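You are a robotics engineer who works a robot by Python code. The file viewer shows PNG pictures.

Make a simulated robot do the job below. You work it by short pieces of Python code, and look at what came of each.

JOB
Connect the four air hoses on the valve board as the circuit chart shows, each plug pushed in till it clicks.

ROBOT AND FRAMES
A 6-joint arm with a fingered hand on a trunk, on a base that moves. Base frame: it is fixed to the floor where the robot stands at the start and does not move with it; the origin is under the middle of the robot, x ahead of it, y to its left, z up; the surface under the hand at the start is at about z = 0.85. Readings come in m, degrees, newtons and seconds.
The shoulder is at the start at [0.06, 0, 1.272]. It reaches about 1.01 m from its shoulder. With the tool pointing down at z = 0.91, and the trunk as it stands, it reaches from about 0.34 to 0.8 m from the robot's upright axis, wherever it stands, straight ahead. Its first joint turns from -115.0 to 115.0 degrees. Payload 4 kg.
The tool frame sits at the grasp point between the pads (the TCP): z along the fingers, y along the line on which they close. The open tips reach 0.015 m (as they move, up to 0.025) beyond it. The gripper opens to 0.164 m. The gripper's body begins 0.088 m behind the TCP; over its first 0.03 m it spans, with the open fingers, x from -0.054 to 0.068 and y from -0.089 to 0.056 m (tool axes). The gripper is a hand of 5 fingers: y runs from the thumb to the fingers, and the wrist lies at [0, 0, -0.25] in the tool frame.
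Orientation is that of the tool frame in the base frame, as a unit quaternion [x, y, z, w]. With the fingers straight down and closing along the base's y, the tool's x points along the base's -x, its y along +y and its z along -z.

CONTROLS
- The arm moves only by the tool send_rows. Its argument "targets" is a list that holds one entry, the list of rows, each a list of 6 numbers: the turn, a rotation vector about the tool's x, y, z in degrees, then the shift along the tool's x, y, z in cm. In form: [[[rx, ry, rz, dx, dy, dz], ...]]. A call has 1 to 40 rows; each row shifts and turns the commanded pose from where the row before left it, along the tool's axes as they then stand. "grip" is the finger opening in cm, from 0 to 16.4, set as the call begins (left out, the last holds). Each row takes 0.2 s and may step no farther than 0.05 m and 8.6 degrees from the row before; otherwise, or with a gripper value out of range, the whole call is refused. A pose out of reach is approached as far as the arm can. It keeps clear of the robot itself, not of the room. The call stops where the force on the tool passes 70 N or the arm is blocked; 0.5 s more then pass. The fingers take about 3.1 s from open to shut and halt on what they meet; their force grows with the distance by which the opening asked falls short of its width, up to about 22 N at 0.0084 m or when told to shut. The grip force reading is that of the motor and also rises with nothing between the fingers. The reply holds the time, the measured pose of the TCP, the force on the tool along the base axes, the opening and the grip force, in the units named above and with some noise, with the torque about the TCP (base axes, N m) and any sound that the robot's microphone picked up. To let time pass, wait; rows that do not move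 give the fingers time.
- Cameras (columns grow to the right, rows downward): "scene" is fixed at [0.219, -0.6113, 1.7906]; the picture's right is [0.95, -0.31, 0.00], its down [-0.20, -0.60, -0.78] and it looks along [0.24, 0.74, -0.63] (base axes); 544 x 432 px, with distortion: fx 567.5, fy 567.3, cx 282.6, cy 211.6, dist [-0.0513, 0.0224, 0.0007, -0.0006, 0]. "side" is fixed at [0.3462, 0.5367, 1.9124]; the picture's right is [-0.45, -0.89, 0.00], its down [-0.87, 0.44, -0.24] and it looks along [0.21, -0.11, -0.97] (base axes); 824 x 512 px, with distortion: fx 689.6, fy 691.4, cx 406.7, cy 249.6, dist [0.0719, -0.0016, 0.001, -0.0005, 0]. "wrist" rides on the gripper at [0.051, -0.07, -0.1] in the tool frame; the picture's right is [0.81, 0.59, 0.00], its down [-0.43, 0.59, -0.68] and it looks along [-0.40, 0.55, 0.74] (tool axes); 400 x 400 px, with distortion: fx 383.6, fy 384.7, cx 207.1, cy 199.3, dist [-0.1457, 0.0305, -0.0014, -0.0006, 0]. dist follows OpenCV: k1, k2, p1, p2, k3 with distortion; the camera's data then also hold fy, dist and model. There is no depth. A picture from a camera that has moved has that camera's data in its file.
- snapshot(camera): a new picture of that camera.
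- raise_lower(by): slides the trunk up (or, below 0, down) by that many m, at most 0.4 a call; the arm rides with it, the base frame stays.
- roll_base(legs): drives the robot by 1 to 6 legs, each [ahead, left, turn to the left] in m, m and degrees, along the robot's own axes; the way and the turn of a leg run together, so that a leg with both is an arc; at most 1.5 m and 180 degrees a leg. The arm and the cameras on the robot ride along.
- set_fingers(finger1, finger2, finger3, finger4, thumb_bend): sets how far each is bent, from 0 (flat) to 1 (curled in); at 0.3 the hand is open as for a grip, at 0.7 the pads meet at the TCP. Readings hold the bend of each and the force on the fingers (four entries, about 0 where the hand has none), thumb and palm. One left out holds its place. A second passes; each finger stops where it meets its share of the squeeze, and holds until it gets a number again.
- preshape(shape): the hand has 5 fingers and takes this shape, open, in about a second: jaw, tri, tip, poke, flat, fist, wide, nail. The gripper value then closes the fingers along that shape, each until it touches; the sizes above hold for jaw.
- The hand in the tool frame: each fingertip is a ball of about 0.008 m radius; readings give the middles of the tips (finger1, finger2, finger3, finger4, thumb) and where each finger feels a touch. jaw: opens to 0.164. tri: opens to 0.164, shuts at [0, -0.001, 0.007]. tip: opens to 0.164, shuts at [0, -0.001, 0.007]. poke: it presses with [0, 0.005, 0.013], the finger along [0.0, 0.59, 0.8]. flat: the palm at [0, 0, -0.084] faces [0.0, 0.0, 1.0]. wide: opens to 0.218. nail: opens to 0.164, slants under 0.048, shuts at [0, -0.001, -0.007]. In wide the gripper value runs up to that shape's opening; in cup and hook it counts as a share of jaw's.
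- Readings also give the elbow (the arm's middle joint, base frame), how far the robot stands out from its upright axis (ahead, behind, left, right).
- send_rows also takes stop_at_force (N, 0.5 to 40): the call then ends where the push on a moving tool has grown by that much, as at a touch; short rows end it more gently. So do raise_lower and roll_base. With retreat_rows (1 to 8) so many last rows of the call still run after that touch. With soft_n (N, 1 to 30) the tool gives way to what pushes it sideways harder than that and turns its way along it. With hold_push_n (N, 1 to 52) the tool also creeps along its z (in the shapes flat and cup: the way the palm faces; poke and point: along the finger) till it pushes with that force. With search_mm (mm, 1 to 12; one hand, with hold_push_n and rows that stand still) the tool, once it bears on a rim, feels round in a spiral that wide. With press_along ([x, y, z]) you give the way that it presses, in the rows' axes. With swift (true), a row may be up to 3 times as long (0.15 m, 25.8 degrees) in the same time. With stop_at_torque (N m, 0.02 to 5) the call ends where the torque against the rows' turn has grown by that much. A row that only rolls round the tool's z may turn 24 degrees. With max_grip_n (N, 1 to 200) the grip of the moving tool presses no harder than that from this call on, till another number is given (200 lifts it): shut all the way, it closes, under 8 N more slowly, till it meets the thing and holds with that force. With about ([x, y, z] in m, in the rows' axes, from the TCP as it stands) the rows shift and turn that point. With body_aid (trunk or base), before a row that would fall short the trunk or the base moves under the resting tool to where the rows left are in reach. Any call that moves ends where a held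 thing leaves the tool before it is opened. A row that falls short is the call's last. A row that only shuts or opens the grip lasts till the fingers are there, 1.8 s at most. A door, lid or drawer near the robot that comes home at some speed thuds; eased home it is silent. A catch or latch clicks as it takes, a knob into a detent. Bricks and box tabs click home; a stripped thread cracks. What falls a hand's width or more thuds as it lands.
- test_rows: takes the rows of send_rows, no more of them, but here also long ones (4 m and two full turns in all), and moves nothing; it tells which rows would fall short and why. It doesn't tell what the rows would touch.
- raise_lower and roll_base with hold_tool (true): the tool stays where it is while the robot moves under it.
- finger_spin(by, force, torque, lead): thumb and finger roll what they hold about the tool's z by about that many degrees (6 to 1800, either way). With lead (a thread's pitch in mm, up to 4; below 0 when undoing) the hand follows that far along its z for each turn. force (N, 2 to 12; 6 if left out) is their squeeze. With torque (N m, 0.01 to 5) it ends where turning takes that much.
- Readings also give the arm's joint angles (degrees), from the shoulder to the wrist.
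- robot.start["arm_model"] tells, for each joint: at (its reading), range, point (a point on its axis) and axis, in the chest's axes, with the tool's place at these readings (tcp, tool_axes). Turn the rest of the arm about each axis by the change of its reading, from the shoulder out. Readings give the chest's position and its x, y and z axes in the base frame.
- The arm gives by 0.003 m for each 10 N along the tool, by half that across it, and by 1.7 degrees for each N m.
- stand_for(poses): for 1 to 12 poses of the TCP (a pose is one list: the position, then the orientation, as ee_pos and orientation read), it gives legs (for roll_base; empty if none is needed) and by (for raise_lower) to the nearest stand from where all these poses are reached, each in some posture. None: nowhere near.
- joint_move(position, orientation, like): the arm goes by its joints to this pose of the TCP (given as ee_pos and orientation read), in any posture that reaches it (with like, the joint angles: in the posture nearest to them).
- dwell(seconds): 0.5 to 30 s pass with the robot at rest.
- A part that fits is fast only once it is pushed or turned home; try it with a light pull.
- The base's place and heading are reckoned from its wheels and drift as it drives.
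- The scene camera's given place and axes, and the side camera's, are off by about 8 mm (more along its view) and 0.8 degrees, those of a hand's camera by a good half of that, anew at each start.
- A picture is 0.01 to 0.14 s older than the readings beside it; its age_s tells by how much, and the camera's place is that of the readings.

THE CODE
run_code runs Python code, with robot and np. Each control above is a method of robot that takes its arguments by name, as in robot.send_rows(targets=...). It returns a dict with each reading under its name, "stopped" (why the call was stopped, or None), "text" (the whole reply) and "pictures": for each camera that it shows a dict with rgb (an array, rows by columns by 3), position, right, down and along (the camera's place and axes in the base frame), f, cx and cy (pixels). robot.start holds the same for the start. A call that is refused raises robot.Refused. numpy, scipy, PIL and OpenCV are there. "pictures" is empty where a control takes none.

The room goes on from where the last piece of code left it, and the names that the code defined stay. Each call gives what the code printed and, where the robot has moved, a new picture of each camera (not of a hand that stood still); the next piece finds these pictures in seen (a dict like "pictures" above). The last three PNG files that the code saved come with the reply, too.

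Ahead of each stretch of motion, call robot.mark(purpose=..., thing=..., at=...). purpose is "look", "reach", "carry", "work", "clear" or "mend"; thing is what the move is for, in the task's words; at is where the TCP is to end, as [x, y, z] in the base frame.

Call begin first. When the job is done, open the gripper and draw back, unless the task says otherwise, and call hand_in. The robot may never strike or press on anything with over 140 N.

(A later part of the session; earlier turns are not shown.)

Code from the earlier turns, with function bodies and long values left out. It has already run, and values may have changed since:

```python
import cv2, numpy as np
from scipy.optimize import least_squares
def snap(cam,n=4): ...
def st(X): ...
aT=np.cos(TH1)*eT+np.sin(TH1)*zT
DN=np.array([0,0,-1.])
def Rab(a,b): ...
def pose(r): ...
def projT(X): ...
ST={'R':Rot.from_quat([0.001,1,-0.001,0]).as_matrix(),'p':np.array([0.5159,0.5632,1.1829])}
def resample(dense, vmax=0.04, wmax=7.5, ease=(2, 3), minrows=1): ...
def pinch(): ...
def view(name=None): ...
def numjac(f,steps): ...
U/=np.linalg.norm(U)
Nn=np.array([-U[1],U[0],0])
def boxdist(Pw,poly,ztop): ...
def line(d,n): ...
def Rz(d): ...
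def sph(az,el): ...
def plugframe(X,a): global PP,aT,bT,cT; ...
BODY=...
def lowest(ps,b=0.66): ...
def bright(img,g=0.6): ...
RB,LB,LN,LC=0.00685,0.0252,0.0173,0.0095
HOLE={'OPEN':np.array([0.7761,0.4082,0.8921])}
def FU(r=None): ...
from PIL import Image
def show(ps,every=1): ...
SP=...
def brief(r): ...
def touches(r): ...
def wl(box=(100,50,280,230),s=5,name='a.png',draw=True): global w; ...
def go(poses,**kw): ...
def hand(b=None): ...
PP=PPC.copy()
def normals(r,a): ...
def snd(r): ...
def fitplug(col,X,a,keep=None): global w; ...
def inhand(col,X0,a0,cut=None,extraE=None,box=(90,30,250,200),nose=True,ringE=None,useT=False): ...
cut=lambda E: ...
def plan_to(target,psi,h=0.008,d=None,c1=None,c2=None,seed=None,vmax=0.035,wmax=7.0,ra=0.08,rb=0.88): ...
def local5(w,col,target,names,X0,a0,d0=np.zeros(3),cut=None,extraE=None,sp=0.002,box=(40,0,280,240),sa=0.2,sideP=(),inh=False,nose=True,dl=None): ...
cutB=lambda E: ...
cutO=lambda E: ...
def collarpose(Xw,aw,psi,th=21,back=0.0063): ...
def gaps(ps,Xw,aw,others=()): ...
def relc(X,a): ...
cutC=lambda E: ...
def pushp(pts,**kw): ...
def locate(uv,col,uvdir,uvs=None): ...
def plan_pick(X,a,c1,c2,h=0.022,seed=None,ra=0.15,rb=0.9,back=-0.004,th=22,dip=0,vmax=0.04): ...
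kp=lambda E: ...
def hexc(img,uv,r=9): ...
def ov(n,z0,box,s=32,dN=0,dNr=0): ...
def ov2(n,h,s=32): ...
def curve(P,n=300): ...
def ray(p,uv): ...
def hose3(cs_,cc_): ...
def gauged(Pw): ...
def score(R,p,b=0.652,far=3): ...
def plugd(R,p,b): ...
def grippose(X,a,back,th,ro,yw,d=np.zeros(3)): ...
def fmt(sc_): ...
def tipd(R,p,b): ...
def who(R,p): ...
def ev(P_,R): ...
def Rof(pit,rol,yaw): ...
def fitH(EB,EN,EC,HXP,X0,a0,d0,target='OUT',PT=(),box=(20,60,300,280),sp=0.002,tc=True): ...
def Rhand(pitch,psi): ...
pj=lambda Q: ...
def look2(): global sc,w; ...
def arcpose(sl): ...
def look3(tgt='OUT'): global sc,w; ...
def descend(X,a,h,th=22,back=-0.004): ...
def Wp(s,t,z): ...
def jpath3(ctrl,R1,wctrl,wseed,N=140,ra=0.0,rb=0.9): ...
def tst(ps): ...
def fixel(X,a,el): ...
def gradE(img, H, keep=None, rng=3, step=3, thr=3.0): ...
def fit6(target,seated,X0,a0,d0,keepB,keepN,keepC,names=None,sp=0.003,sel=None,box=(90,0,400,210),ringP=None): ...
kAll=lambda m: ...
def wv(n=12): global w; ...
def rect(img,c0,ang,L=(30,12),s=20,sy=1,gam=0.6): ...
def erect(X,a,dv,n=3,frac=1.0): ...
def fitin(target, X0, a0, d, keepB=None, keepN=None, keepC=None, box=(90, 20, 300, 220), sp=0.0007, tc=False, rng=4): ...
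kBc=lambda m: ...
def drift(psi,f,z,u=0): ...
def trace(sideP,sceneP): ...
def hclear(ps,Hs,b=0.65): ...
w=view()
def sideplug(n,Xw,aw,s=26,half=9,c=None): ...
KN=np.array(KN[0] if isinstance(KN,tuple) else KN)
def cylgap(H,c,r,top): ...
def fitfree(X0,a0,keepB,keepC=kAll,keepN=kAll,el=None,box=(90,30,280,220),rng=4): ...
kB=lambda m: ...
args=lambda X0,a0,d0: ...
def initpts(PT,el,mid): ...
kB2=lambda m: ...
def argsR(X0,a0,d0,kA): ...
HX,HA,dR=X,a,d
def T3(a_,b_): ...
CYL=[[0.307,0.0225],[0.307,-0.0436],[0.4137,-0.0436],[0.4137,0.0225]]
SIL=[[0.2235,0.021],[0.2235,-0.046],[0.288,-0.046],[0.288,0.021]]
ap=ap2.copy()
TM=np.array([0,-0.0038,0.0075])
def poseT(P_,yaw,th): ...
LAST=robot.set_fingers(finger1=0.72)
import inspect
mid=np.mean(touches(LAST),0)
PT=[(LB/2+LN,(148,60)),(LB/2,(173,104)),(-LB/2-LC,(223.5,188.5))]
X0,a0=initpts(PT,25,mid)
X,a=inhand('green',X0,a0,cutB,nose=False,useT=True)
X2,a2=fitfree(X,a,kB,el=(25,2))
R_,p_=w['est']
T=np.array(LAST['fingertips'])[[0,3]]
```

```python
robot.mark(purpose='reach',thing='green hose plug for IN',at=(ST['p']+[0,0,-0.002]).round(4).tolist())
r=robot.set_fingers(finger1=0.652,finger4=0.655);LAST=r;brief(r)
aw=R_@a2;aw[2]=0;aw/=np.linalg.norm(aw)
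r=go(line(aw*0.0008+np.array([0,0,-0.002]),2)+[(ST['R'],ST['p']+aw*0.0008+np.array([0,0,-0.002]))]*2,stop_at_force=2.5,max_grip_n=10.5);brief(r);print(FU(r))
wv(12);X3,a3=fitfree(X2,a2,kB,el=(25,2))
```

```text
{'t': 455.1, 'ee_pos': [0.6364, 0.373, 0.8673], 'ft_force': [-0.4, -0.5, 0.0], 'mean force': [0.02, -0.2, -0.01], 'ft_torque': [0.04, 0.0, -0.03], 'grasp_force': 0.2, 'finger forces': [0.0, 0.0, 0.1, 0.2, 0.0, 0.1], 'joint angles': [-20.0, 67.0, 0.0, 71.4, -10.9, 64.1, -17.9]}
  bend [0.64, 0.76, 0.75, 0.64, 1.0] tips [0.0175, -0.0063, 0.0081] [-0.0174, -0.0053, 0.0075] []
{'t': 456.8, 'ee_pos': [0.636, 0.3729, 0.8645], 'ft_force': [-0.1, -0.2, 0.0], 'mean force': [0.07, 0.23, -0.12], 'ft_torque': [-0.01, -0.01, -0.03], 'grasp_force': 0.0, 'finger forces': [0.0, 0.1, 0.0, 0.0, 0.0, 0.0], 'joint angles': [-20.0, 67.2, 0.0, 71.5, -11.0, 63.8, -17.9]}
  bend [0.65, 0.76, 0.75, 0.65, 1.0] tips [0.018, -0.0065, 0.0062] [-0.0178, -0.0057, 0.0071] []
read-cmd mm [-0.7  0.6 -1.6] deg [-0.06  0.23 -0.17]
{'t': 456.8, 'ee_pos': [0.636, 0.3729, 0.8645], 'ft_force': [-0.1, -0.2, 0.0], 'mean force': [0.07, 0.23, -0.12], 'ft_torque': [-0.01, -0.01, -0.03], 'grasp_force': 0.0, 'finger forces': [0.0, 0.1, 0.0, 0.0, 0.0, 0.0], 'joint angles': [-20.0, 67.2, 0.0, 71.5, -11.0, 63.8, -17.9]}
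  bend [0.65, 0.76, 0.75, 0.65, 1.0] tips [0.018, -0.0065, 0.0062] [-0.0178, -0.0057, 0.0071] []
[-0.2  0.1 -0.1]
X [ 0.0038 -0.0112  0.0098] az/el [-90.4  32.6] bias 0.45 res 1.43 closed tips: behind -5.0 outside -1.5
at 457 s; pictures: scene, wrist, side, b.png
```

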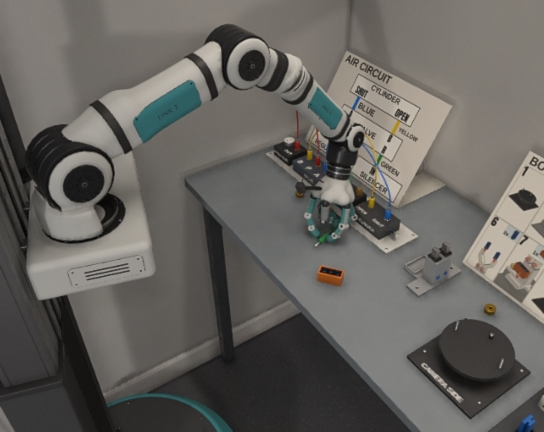

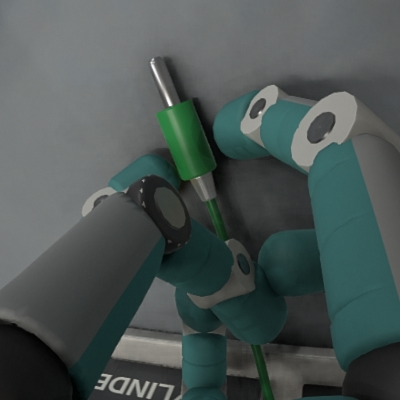

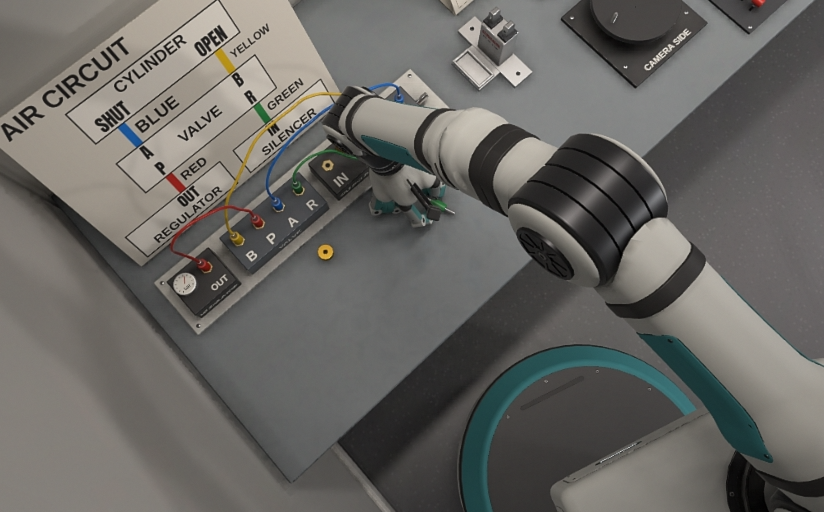

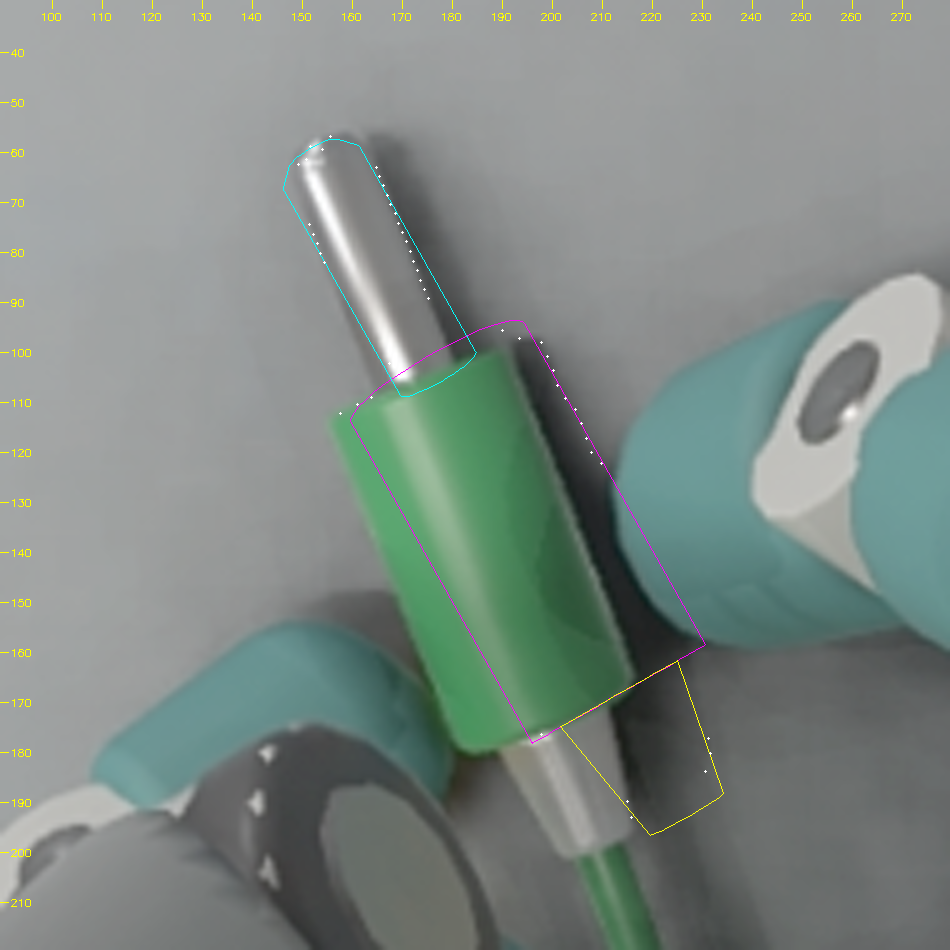

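```python
def initfree(PT,el,X0):
    def f(x):
        X=x[:3];a=sph(x[3],np.radians(el))
        return np.concatenate([(projT((X+a*k)[None])[0]-np.array(uv)) for k,uv in PT])
    s=least_squares(f,np.r_[X0,-1.57],x_scale=[1e-3]*3+[.02],jac=numjac(f,[1e-4]*3+[3e-3]));print(el,np.round(s.fun,1));return s.x[:3],sph(s.x[3],np.radians(el))
PT=[(LB/2+LN,(155.5,59)),(LB/2,(173.5,107)),(-LB/2-LC,(209,198))]
X0,a0=initfree(PT,24,X2);print(X0,a0)
X3,a3=fitfree(X0,a0,kAll,el=(25,2))
R_,p_=w['est'];Xw=p_+R_@X3;aw=R_@a3;print(st(Xw),Xw.round(4),[round(aw@U,2),round(aw@Nn,2),aw[2].round(2)])
T=np.array(LAST['fingertips'])[[0,3]];print((p_+T@R_.T).round(4))
```

```text
24 [-0.3 -0.2  0.4  0.3 -0.1 -0.1]
[-0.0005 -0.0103  0.0115] [ 0.2058 -0.8901  0.4067]
X [-0.0004 -0.0108  0.0115] az/el [-78.7  28.2] bias 0.36 res 0.56 closed tips: behind -4.7 outside 0.9
[[ 0.3323 -0.1567]] [0.6264 0.362  0.8595] [np.float64(0.31), np.float64(-0.95), np.float64(-0.08)]
[[0.6178 0.3794 0.8626]
 [0.6432 0.3541 0.8614]]
at 457 s; pictures: b.png
```

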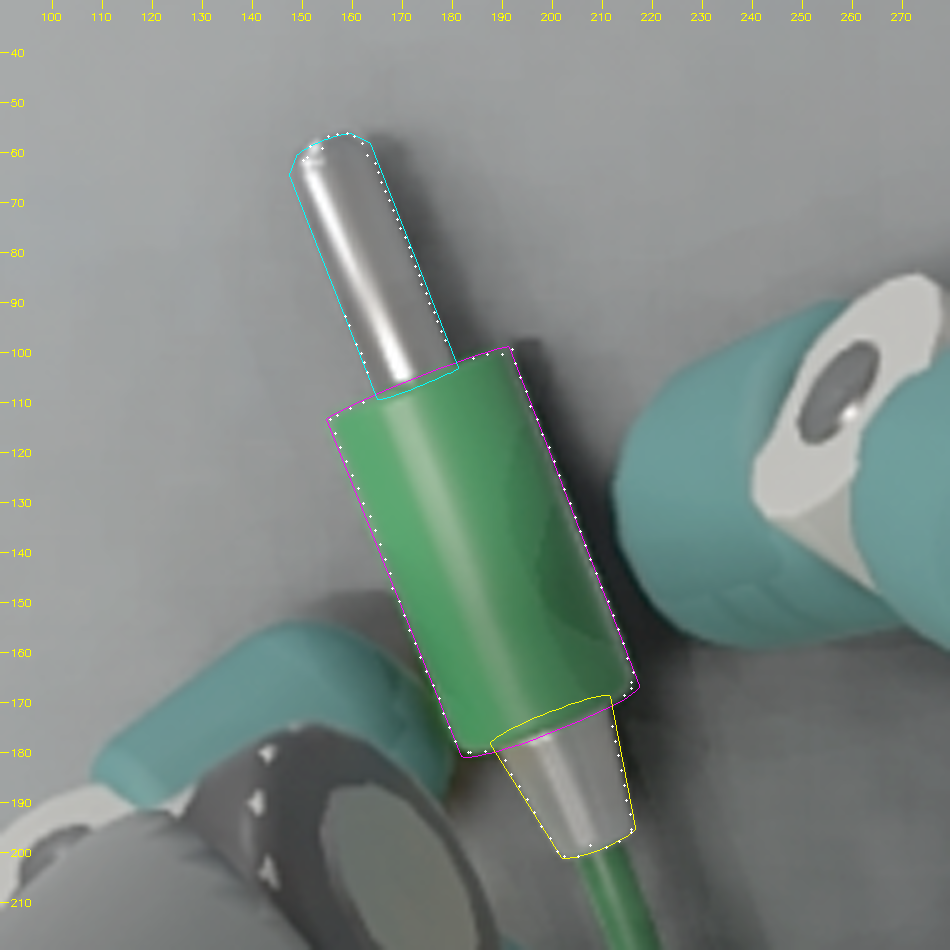

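```python
r=robot.set_fingers(finger1=0.75,finger4=0.75);LAST=r;brief(r);normals(r,sph(np.radians(-90),np.radians(25)))
wv(12)
X4,a4=fitfree(X3,sph(np.radians(-86),np.radians(26)),kB,el=(25,2),rng=6)
Image.fromarray(w['rgb']).resize((800,800)).save('c.png')
```

```text
{'t': 457.7, 'ee_pos': [0.636, 0.3728, 0.8646], 'ft_force': [0.0, -0.3, -0.2], 'mean force': [0.2, 0.05, 0.23], 'ft_torque': [-0.02, 0.02, -0.01], 'grasp_force': 2.0, 'finger forces': [2.2, 0.1, 0.0, 2.2, 0.0, 0.0], 'joint angles': [-20.0, 67.2, 0.0, 71.5, -11.0, 63.9, -17.9]}
  bend [0.67, 0.76, 0.75, 0.68, 1.0] tips [0.0133, -0.0041, 0.007] [-0.0127, -0.0028, 0.0066] [('touch', [[0.0072, -0.0041, 0.0079], None, None, [-0.0064, -0.0016, 0.0082], None])]
  f1 force 2.2 touch-tip (a,b,c) mm [0.4 0.8 6.1]
  f4 force 2.2 touch-tip (a,b,c) mm [-0.4  2.  -6.3]
X [ 0.0004 -0.0095  0.0107] az/el [-90.3  23.2] bias 0.44 res 0.65 closed tips: behind -6.1 outside 1.2
at 458 s; pictures: scene, wrist, side, b.png, c.png
```

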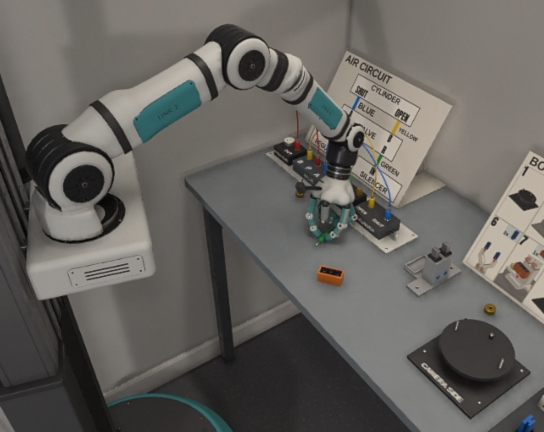

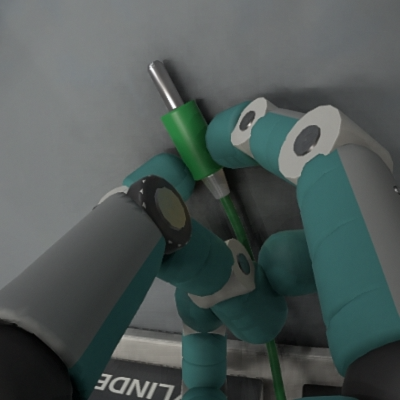

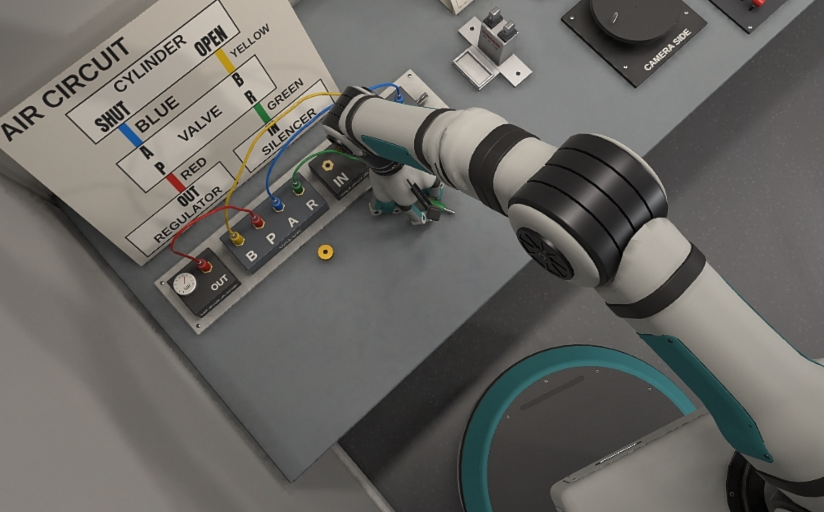

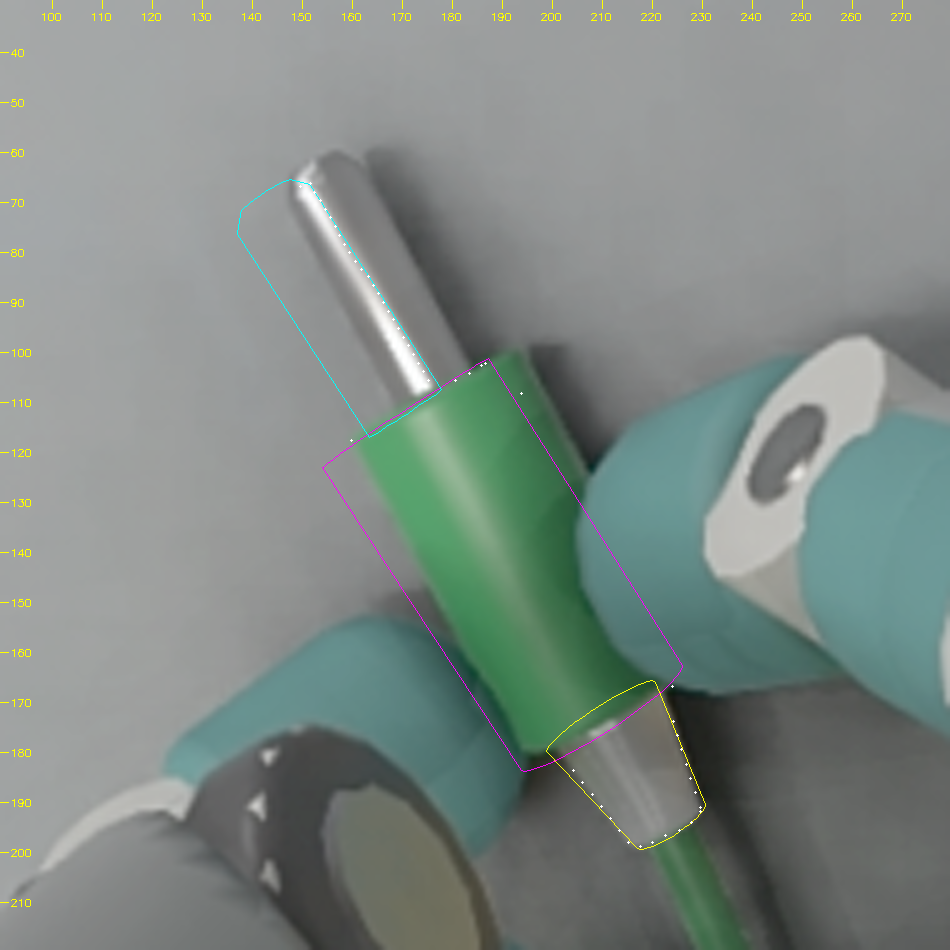

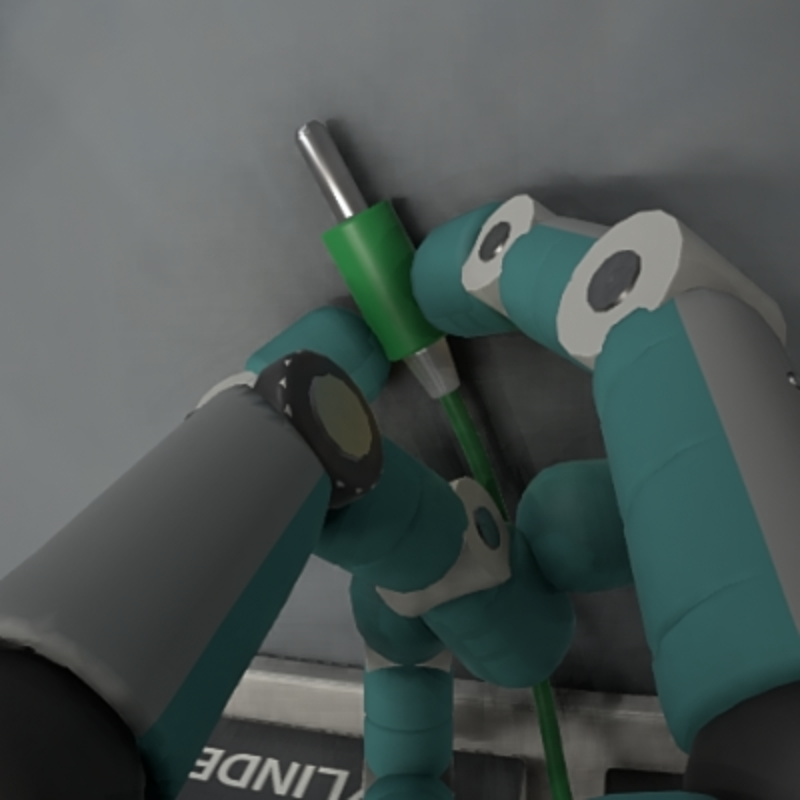

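```python
mid=np.mean(touches(LAST),0)
X0,a0=initpts([(LB/2+LN,(154.5,62)),(LB/2,(177.5,109)),(-LB/2-LC,(223.5,196))],25,mid)
X4,a4=fitfree(X0,a0,kB,el=(25,2),rng=3)
robot.mark(purpose='carry',thing='green hose plug to IN',at=(HOLE['IN']+[0,0,0.045]).round(3).tolist())
r=go(line([0,0,0.022],4),max_grip_n=12)
r=robot.set_fingers(finger1=0.78,finger4=0.78);LAST=r;brief(r);normals(r,a4)
wv(12);X5,a5=fitfree(X4,a4,kB,el=(25,4),rng=3)
```

```text
25 [ 0.1  1.2  0.6 -0.4 -0.8 -0.8 -0.7  0.3  0.9]
X [ 0.0019 -0.0093  0.0111] az/el [-85.6  25.3] bias 0.36 res 0.32 closed tips: behind -5.9 outside 1.4
{'t': 458.9, 'ee_pos': [0.6358, 0.3742, 0.8875], 'ft_force': [-0.5, -0.4, -1.0], 'ft_torque': [0.0, -0.01, 0.0], 'grasp_force': 1.9, 'finger forces': [2.4, 0.0, 0.1, 2.3, 0.1, 0.0], 'joint angles': [-20.1, 64.5, 0.0, 73.1, -10.8, 64.9, -18.1]}
  bend [0.67, 0.76, 0.75, 0.68, 1.0] tips [0.0129, -0.0021, 0.0071] [-0.0127, -0.0028, 0.0066] [('touch', [[0.0075, -0.0038, 0.0087], None, None, [-0.0057, -0.0001, 0.008], None])]
read-cmd mm [-0.9  1.9 -0.6] deg [-0.06  0.23 -0.17]
{'t': 459.7, 'ee_pos': [0.6361, 0.3741, 0.8874], 'ft_force': [0.6, -0.2, -0.1], 'mean force': [-0.01, 0.14, -0.37], 'ft_torque': [0.02, 0.03, 0.02], 'grasp_force': 4.3, 'finger forces': [4.1, 0.0, 0.1, 3.9, 0.0, 0.1], 'joint angles': [-20.0, 64.5, 0.0, 73.0, -10.8, 65.0, -18.1]}
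  bend [0.68, 0.76, 0.75, 0.69, 1.0] tips [0.0125, -0.0032, 0.0059] [-0.0123, -0.0021, 0.0065] [('touch', [[0.0079, -0.0018, 0.0087], None, None, [-0.0063, -0.0011, 0.0069], None])]
  f1 force 4.1 touch-tip (a,b,c) mm [-0.4  3.3  4.5]
  f4 force 3.9 touch-tip (a,b,c) mm [-0.3  0.6 -6.1]
X [ 0.0015 -0.0075  0.0116] az/el [-89.   28.9] bias 0.49 res 0.45 closed tips: behind -7.2 outside 2.3
at 460 s; pictures: scene, wrist, side, b.png
```

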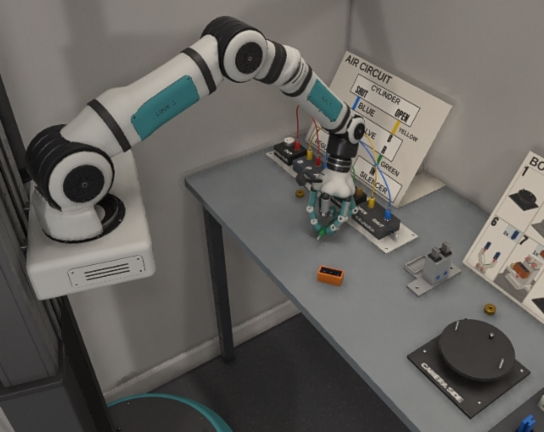

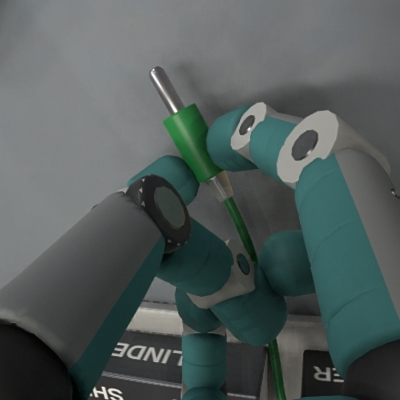

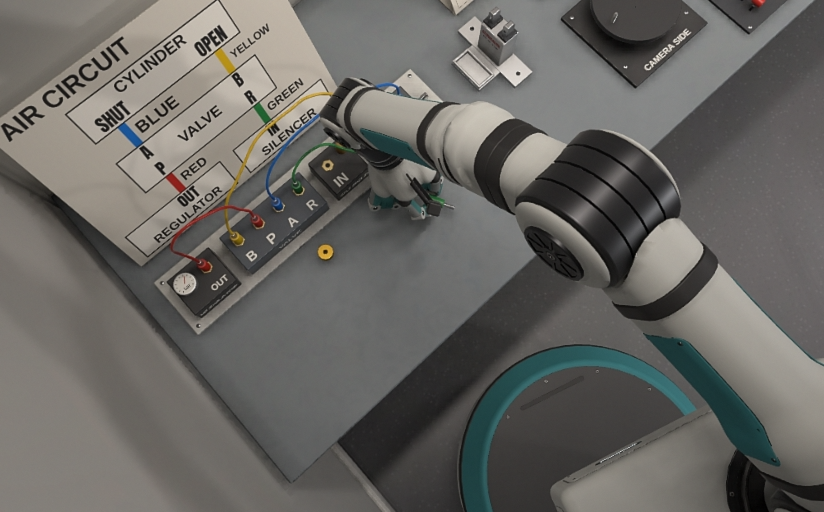

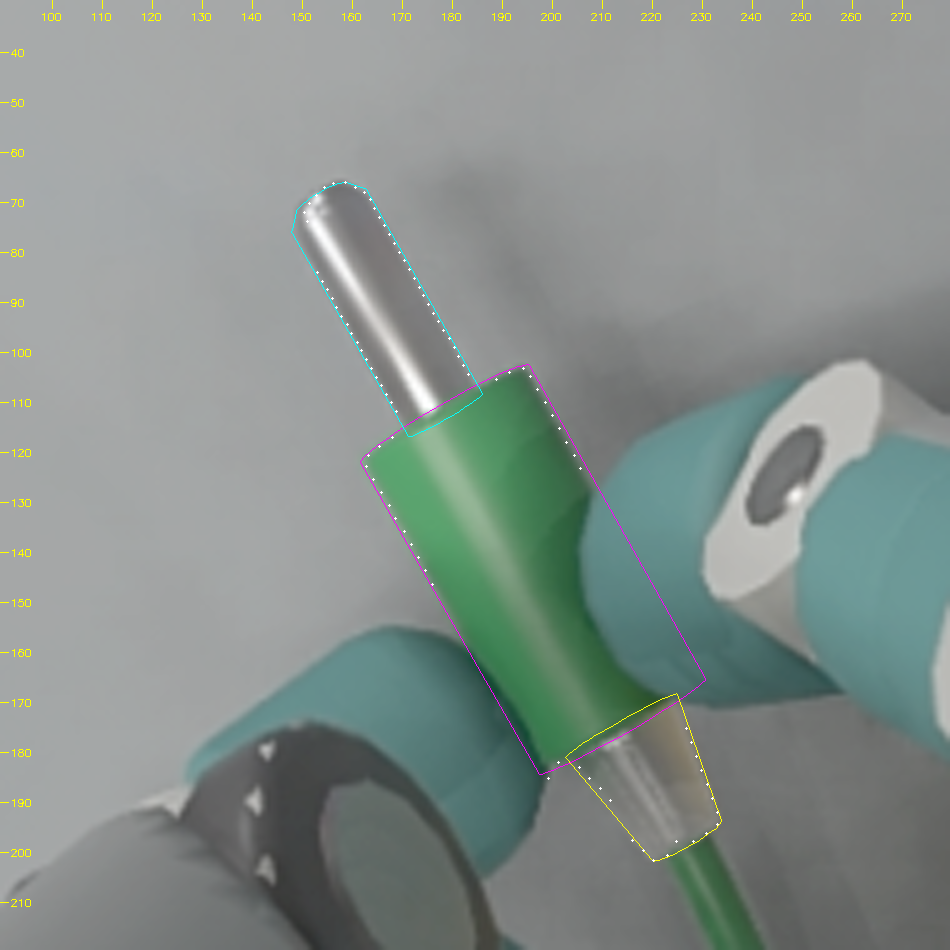

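```python
w0=w['rgb'].copy()
r=robot.dwell(seconds=3);LAST=r;brief(r);normals(r,a5)
wv(12);X6,a6=fitfree(X5,a5,kB,el=(25,4),rng=3)
d=np.abs(w['rgb'].astype(float)-w0.astype(float))[40:220,110:290].mean(2);print(d.max(),d.mean())
Image.fromarray(np.hstack([cv2.resize(bright(x)[40:220,110:290],None,fx=4,fy=4,interpolation=cv2.INTER_CUBIC) for x in (w0,w['rgb'])])).save('a.png')
```

```text
{'t': 462.7, 'ee_pos': [0.6361, 0.3741, 0.8874], 'ft_force': [0.1, -0.7, -0.8], 'mean force': [0.03, 0.12, 0.05], 'ft_torque': [-0.01, 0.0, -0.02], 'grasp_force': 3.9, 'finger forces': [4.0, 0.0, 0.0, 3.9, 0.1, 0.0], 'joint angles': [-20.0, 64.5, 0.0, 73.0, -10.8, 65.0, -18.1]}
  bend [0.68, 0.76, 0.75, 0.69, 1.0] tips [0.0125, -0.0032, 0.0059] [-0.0123, -0.0021, 0.0065] [('touch', [[0.007, -0.002, 0.008], None, None, [-0.006, -0.0013, 0.0069], None])]
  f1 force 4.0 touch-tip (a,b,c) mm [-0.1  2.5  5.5]
  f4 force 3.9 touch-tip (a,b,c) mm [-0.4  0.7 -6.3]
X [ 0.0014 -0.0074  0.0117] az/el [-89.2  29.4] bias 0.46 res 0.39 closed tips: behind -7.3 outside 2.4
105.0 1.830812757201646
at 463 s; pictures: scene, wrist, side, b.png, a.png
```

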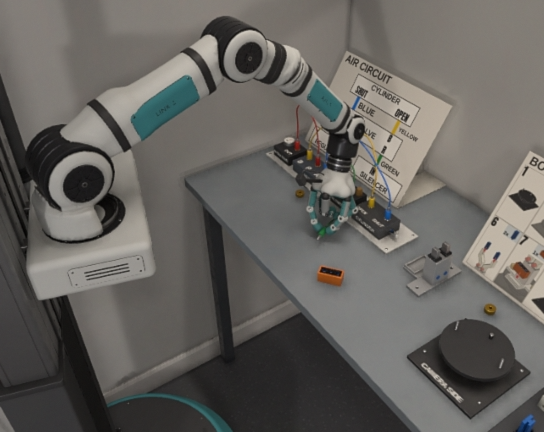

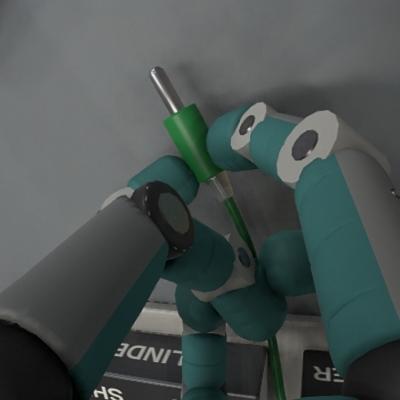

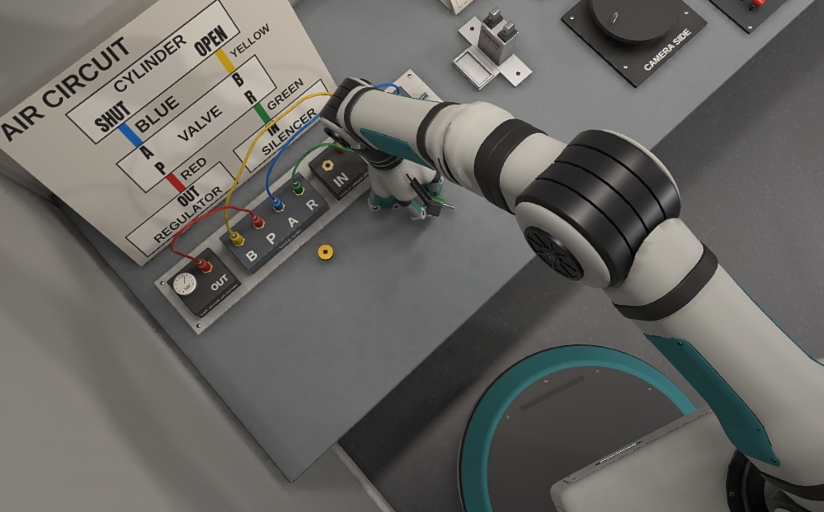

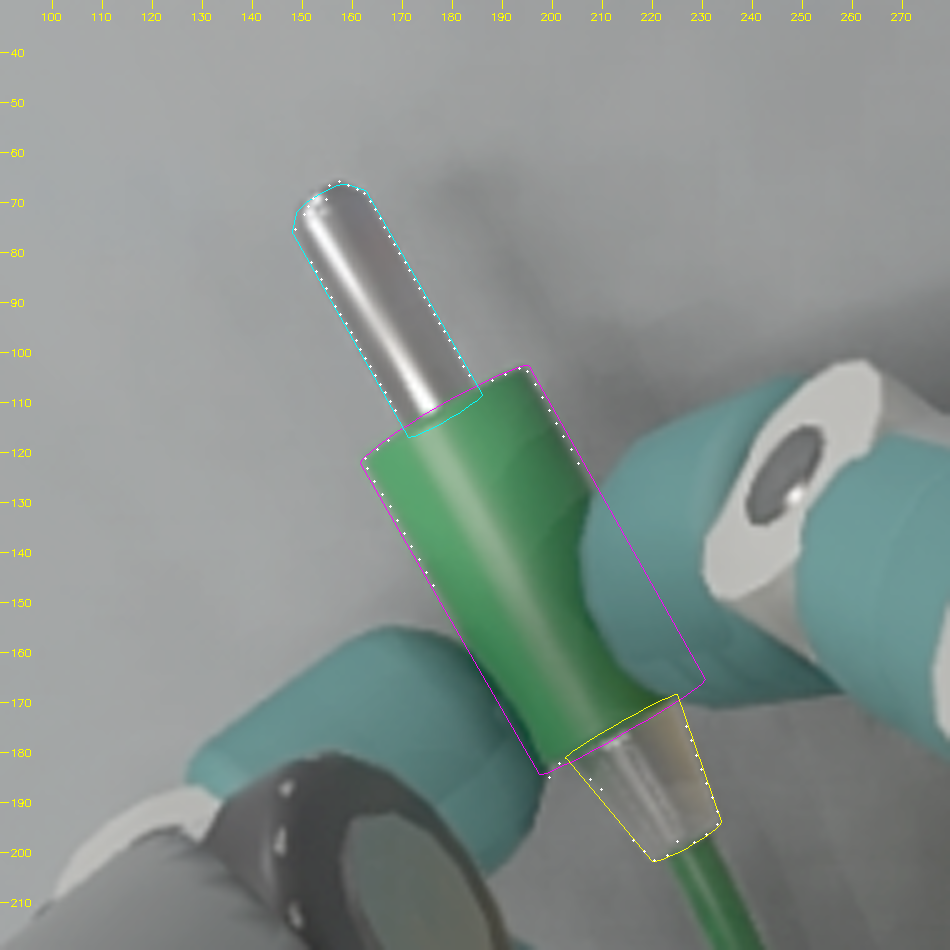

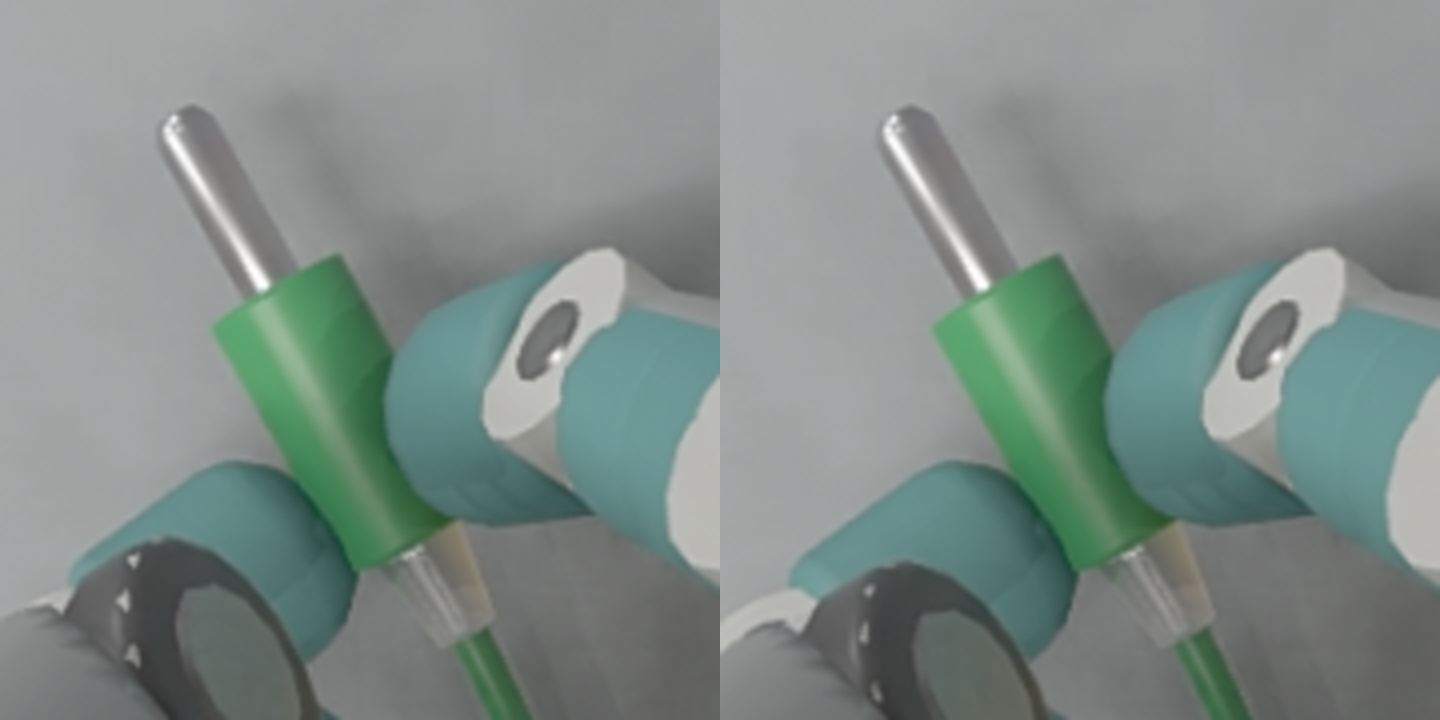

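```python
HX,HA=X6.copy(),sph(np.radians(-89.3),np.radians(28))
plugframe(HX,HA);psi=-10
R1=Rab(DN,Rz(psi)@Nn);d=dR.copy()
PE=HOLE['IN']+d+np.array([0,0,LB/2+LN+0.008])
print(LN,PE,st(PE),st(pinch()))
ctrl=[Wp(.325,-.15,.95),Wp(.26,-.07,.985),PE+[0,0,0.03],PE]
ps=resample(jpath3(ctrl,R1,[[0,30,-15],[10,-20,-12]],[28,-54,-8],ra=0.03,rb=0.88),vmax=0.012,wmax=5)
print(len(ps));show(ps,2)
```

```text
0.0173 [0.7521 0.4931 0.9328] [[0.2418 0.0008]] [[ 0.3295 -0.1548]]
q0 [-20.  65.  73. -11.  65. -18.] q1 [-30.  57. 105.  30. -46. -11.] turn 94.0 direct 92.0
24
0 [ 0.329 -0.154] 0.884 a [ 0.46 -0.88 -0.07] z [ 0.19 -0.36 -0.91] 0.03 [-20.  64.  74. -11.  65. -18.]
2 [ 0.326 -0.15 ] 0.902 a [ 0.43 -0.89 -0.17] z [ 0.15 -0.27 -0.95] 0.048 [-19.  58.  80.  -9.  58. -18.]
4 [ 0.319 -0.142] 0.919 a [ 0.37 -0.87 -0.33] z [ 0.08 -0.13 -0.99] 0.066 [-18.  52.  88.  -6.  48. -17.]
6 [ 0.31 -0.13] 0.933 a [ 0.31 -0.83 -0.47] z [ 0.03  0.01 -1.  ] 0.081 [-18.  46.  95.  -3.  38. -16.]
8 [ 0.3   -0.115] 0.945 a [ 0.24 -0.76 -0.61] z [-0.01  0.17 -0.99] 0.092 [-18.  43. 101.  -0.  27. -15.]
10 [ 0.29  -0.098] 0.954 a [ 0.18 -0.67 -0.72] z [-0.03  0.32 -0.95] 0.101 [-19.  40. 106.   3.  16. -14.]
12 [ 0.278 -0.08 ] 0.96 a [ 0.12 -0.56 -0.82] z [-0.04  0.46 -0.89] 0.107 [-20.  39. 109.   7.   4. -14.]
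14 [ 0.268 -0.06 ] 0.962 a [ 0.07 -0.43 -0.9 ] z [-0.03  0.59 -0.8 ] 0.11 [-21.  40. 112.  11.  -8. -13.]
16 [ 0.258 -0.039] 0.962 a [ 0.03 -0.29 -0.96] z [ 0.01  0.71 -0.71] 0.109 [-24.  43. 112.  16. -21. -12.]
18 [ 0.249 -0.021] 0.957 a [ 0.   -0.15 -0.99] z [ 0.06  0.8  -0.59] 0.096 [-26.  48. 111.  22. -33. -11.]
20 [ 0.244 -0.006] 0.947 a [-0.   -0.01 -1.  ] z [ 0.14  0.87 -0.48] 0.071 [-30.  54. 108.  29. -45. -11.]
22 [0.242 0.   ] 0.936 a [-0.  0. -1.] z [ 0.15  0.87 -0.47] 0.058 [-30.  56. 105.  30. -46. -11.]
23 [0.242 0.001] 0.933 a [-0. -0. -1.] z [ 0.15  0.87 -0.47] 0.055 [-30.  57. 105.  30. -46. -11.]
at 463 s; pictures: none, as the robot has not moved
```

```python
print(KN)
for i,(R,p) in enumerate(ps):
    if i%2 and i<len(ps)-1: continue
    H=np.concatenate(list(hand(0.68).values())+[BODY])@R.T+p
    tip=p+R@(HX+HA*(LB/2+LN))
    print(i,'cyl',round(float(boxdist(H,CYL,.892).min()-0.0095)*1e3,1),'sil',round(float(boxdist(H,SIL,.892).min()-0.0095)*1e3,1),[(n,cylgap(H,HOLE[n]+d,RB,HOLE[n][2]+0.035)) for n in('R','A','OPEN')],'knob',cylgap(H,Wp(.273,.004,.9),0.011,.91),'tip',st(tip)[0].round(3),tip[2].round(3))
print(tst(ps))
```

```text
[0.765  0.4633 0.91  ]
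0 cyl 14.8 sil 36.7 [('R', 106.8), ('A', 133.2), ('OPEN', 44.3)] knob 63.7 tip [ 0.343 -0.181] 0.882
2 cyl 37.1 sil 51.8 [('R', 103.9), ('A', 130.8), ('OPEN', 44.0)] knob 68.3 tip [ 0.339 -0.177] 0.896
4 cyl 60.2 sil 68.4 [('R', 103.8), ('A', 130.2), ('OPEN', 54.7)] knob 81.9 tip [ 0.33  -0.168] 0.909
6 cyl 76.6 sil 81.9 [('R', 107.4), ('A', 132.0), ('OPEN', 71.2)] knob 94.1 tip [ 0.32  -0.155] 0.919
8 cyl 77.4 sil 79.0 [('R', 112.6), ('A', 134.9), ('OPEN', 81.4)] knob 99.4 tip [ 0.308 -0.138] 0.927
10 cyl 73.9 sil 73.5 [('R', 113.1), ('A', 137.0), ('OPEN', 87.7)] knob 93.3 tip [ 0.295 -0.118] 0.932
12 cyl 72.1 sil 69.7 [('R', 107.2), ('A', 132.6), ('OPEN', 79.0)] knob 80.4 tip [ 0.282 -0.096] 0.935
14 cyl 72.3 sil 66.9 [('R', 88.2), ('A', 115.5), ('OPEN', 72.2)] knob 67.8 tip [ 0.27  -0.072] 0.935
16 cyl 73.2 sil 64.8 [('R', 68.6), ('A', 95.5), ('OPEN', 66.5)] knob 56.0 tip [ 0.258 -0.048] 0.933
18 cyl 69.2 sil 59.9 [('R', 48.3), ('A', 76.9), ('OPEN', 59.9)] knob 45.3 tip [ 0.25  -0.025] 0.927
20 cyl 61.7 sil 50.7 [('R', 29.8), ('A', 58.2), ('OPEN', 54.9)] knob 34.2 tip [ 0.244 -0.006] 0.918
22 cyl 52.9 sil 39.0 [('R', 18.3), ('A', 47.7), ('OPEN', 50.7)] knob 22.4 tip [0.242 0.001] 0.906
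23 cyl 50.6 sil 36.1 [('R', 16.6), ('A', 46.4), ('OPEN', 50.1)] knob 19.6 tip [0.242 0.001] 0.903
['every row is in reach']
True
at 463 s; pictures: scene, wrist, side
```

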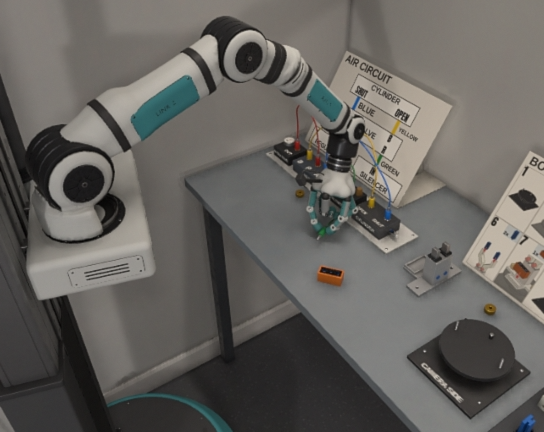

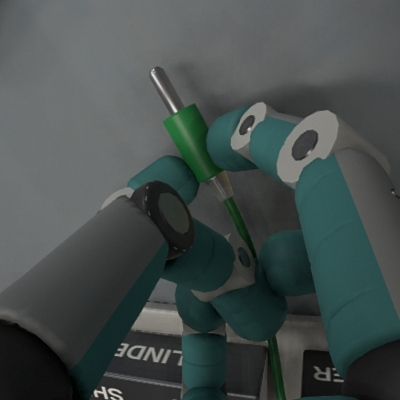

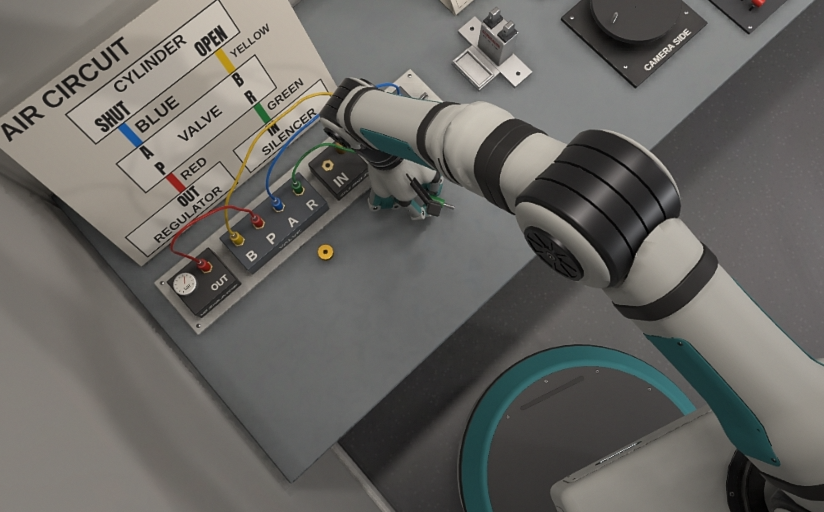

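```python
robot.mark(purpose='carry',thing='green hose plug to silencer IN',at=ps[-1][1].round(3).tolist())
r=go(ps+[ps[-1]]*2);print(snd(r));normals(r,HA)
wv(16);sv=snap('side',24)
Image.fromarray(bright(w['rgb'])).resize((1000,1000),Image.LANCZOS).save('c.png')
```

```text
{'t': 468.0, 'ee_pos': [0.7455, 0.4924, 0.9425], 'ft_force': [-0.2, 0.5, -0.2], 'mean force': [0.43, 0.19, -0.03], 'ft_torque': [0.0, -0.02, 0.03], 'grasp_force': 3.9, 'finger forces': [3.8, 0.1, 0.0, 3.8, 0.0, 0.1], 'joint angles': [-29.8, 56.5, 0.0, 105.3, 28.7, -45.7, -10.3]}
  bend [0.68, 0.76, 0.75, 0.69, 1.0] tips [0.0125, -0.0032, 0.0059] [-0.0123, -0.0021, 0.0065] [('touch', [[0.0072, -0.0015, 0.0076], None, None, [-0.0052, 0.0001, 0.0067], None])]
read-cmd mm [ 0.1  1.3 -2.4] deg [ 0.1  -0.07  0.49]
[]
  f1 force 3.8 touch-tip (a,b,c) mm [-0.8  2.3  5.3]
  f4 force 3.8 touch-tip (a,b,c) mm [-1.8  1.2 -7.1]
at 468 s; pictures: scene, wrist, side, c.png
```

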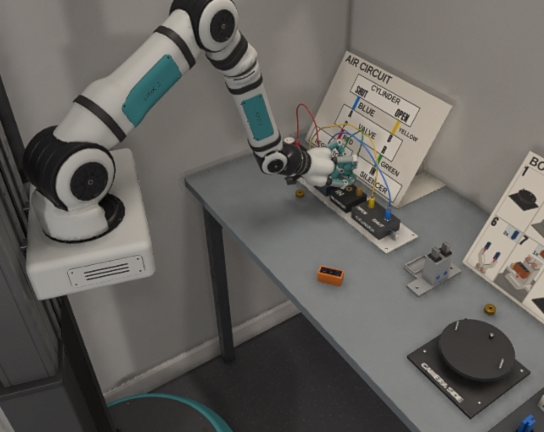

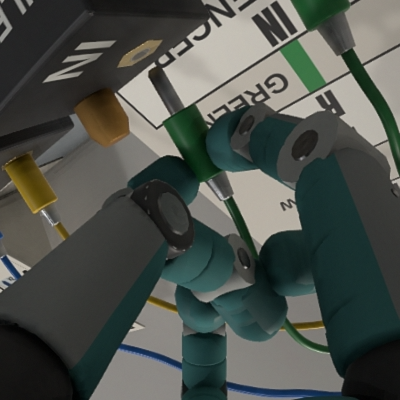

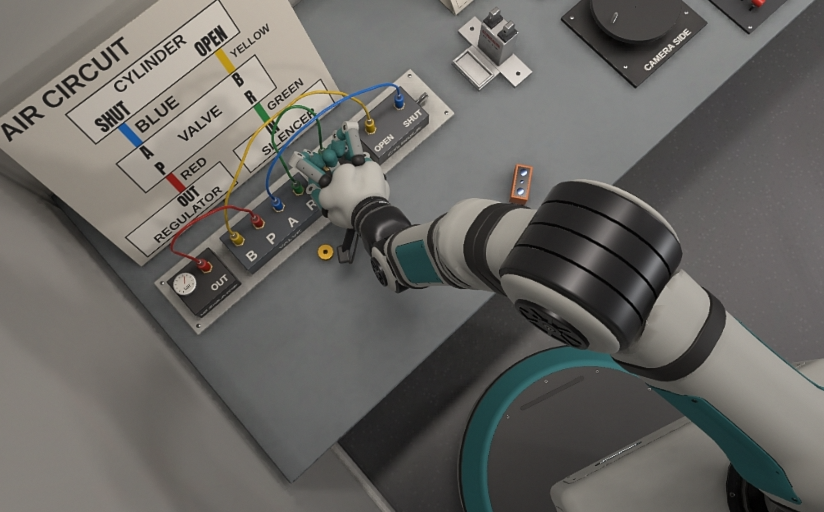

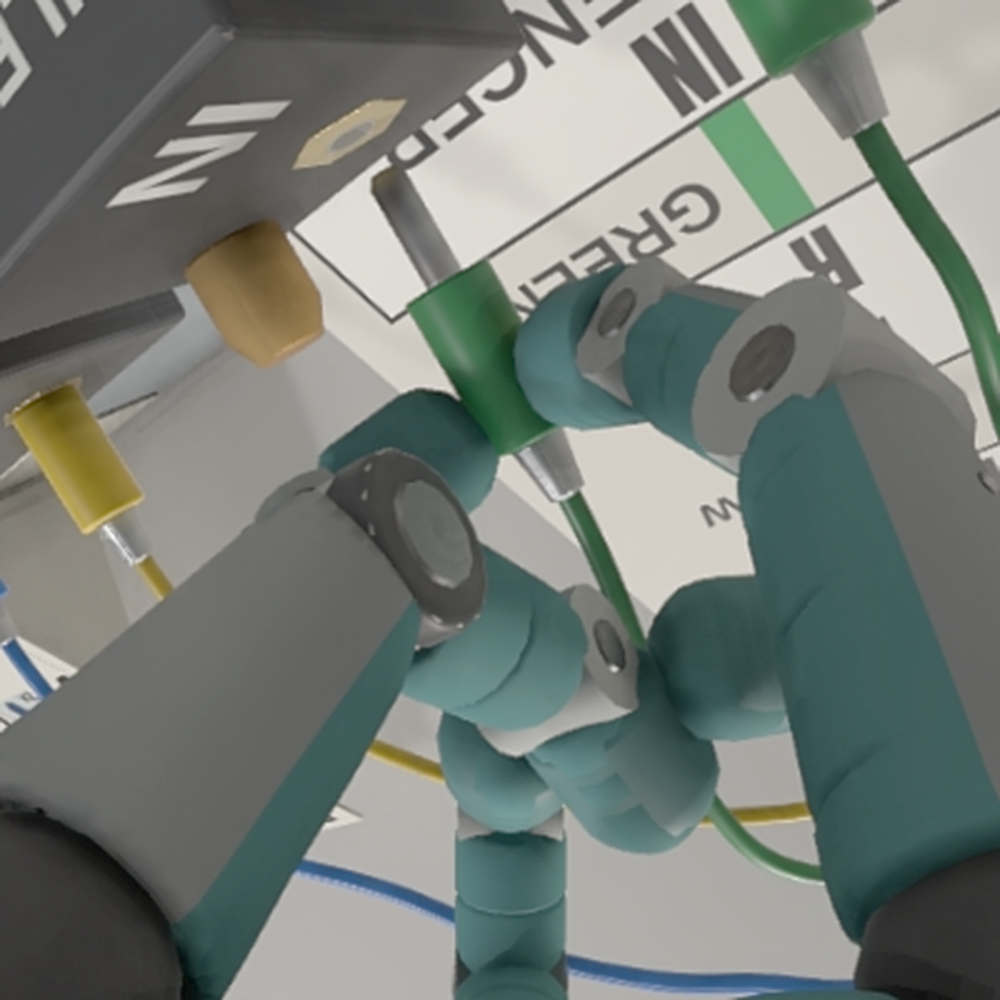

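```python
tgt='IN'
X,a,d,e=local5(w,'green',tgt,[tgt],HX,HA,dR,cutB,dl=0.002,nose=False,box=(0,0,400,240))
im=sideplug(tgt,ST['p']-d+w['est'][0]@X,w['est'][0]@a,s=16,half=15);Image.fromarray(im).save('b.png')
print(SP[tgt])
```

```text
X [ 0.0013 -0.0075  0.0119] az/el [-89.   26.8] shift [2.3 0.3 3.4] bias [ 0.88  0.3  -0.37] res 0.35 tips behind ledge -5.7 outside 2.9
  hole - tip [ 1.1 -0.3 -7.4] sd [1.3 2.3 0.5] nose dir U,N deg [-0.5 -1.2] sd el 2.6
(327.3, 165)
at 468 s; pictures: a.png, b.png
```

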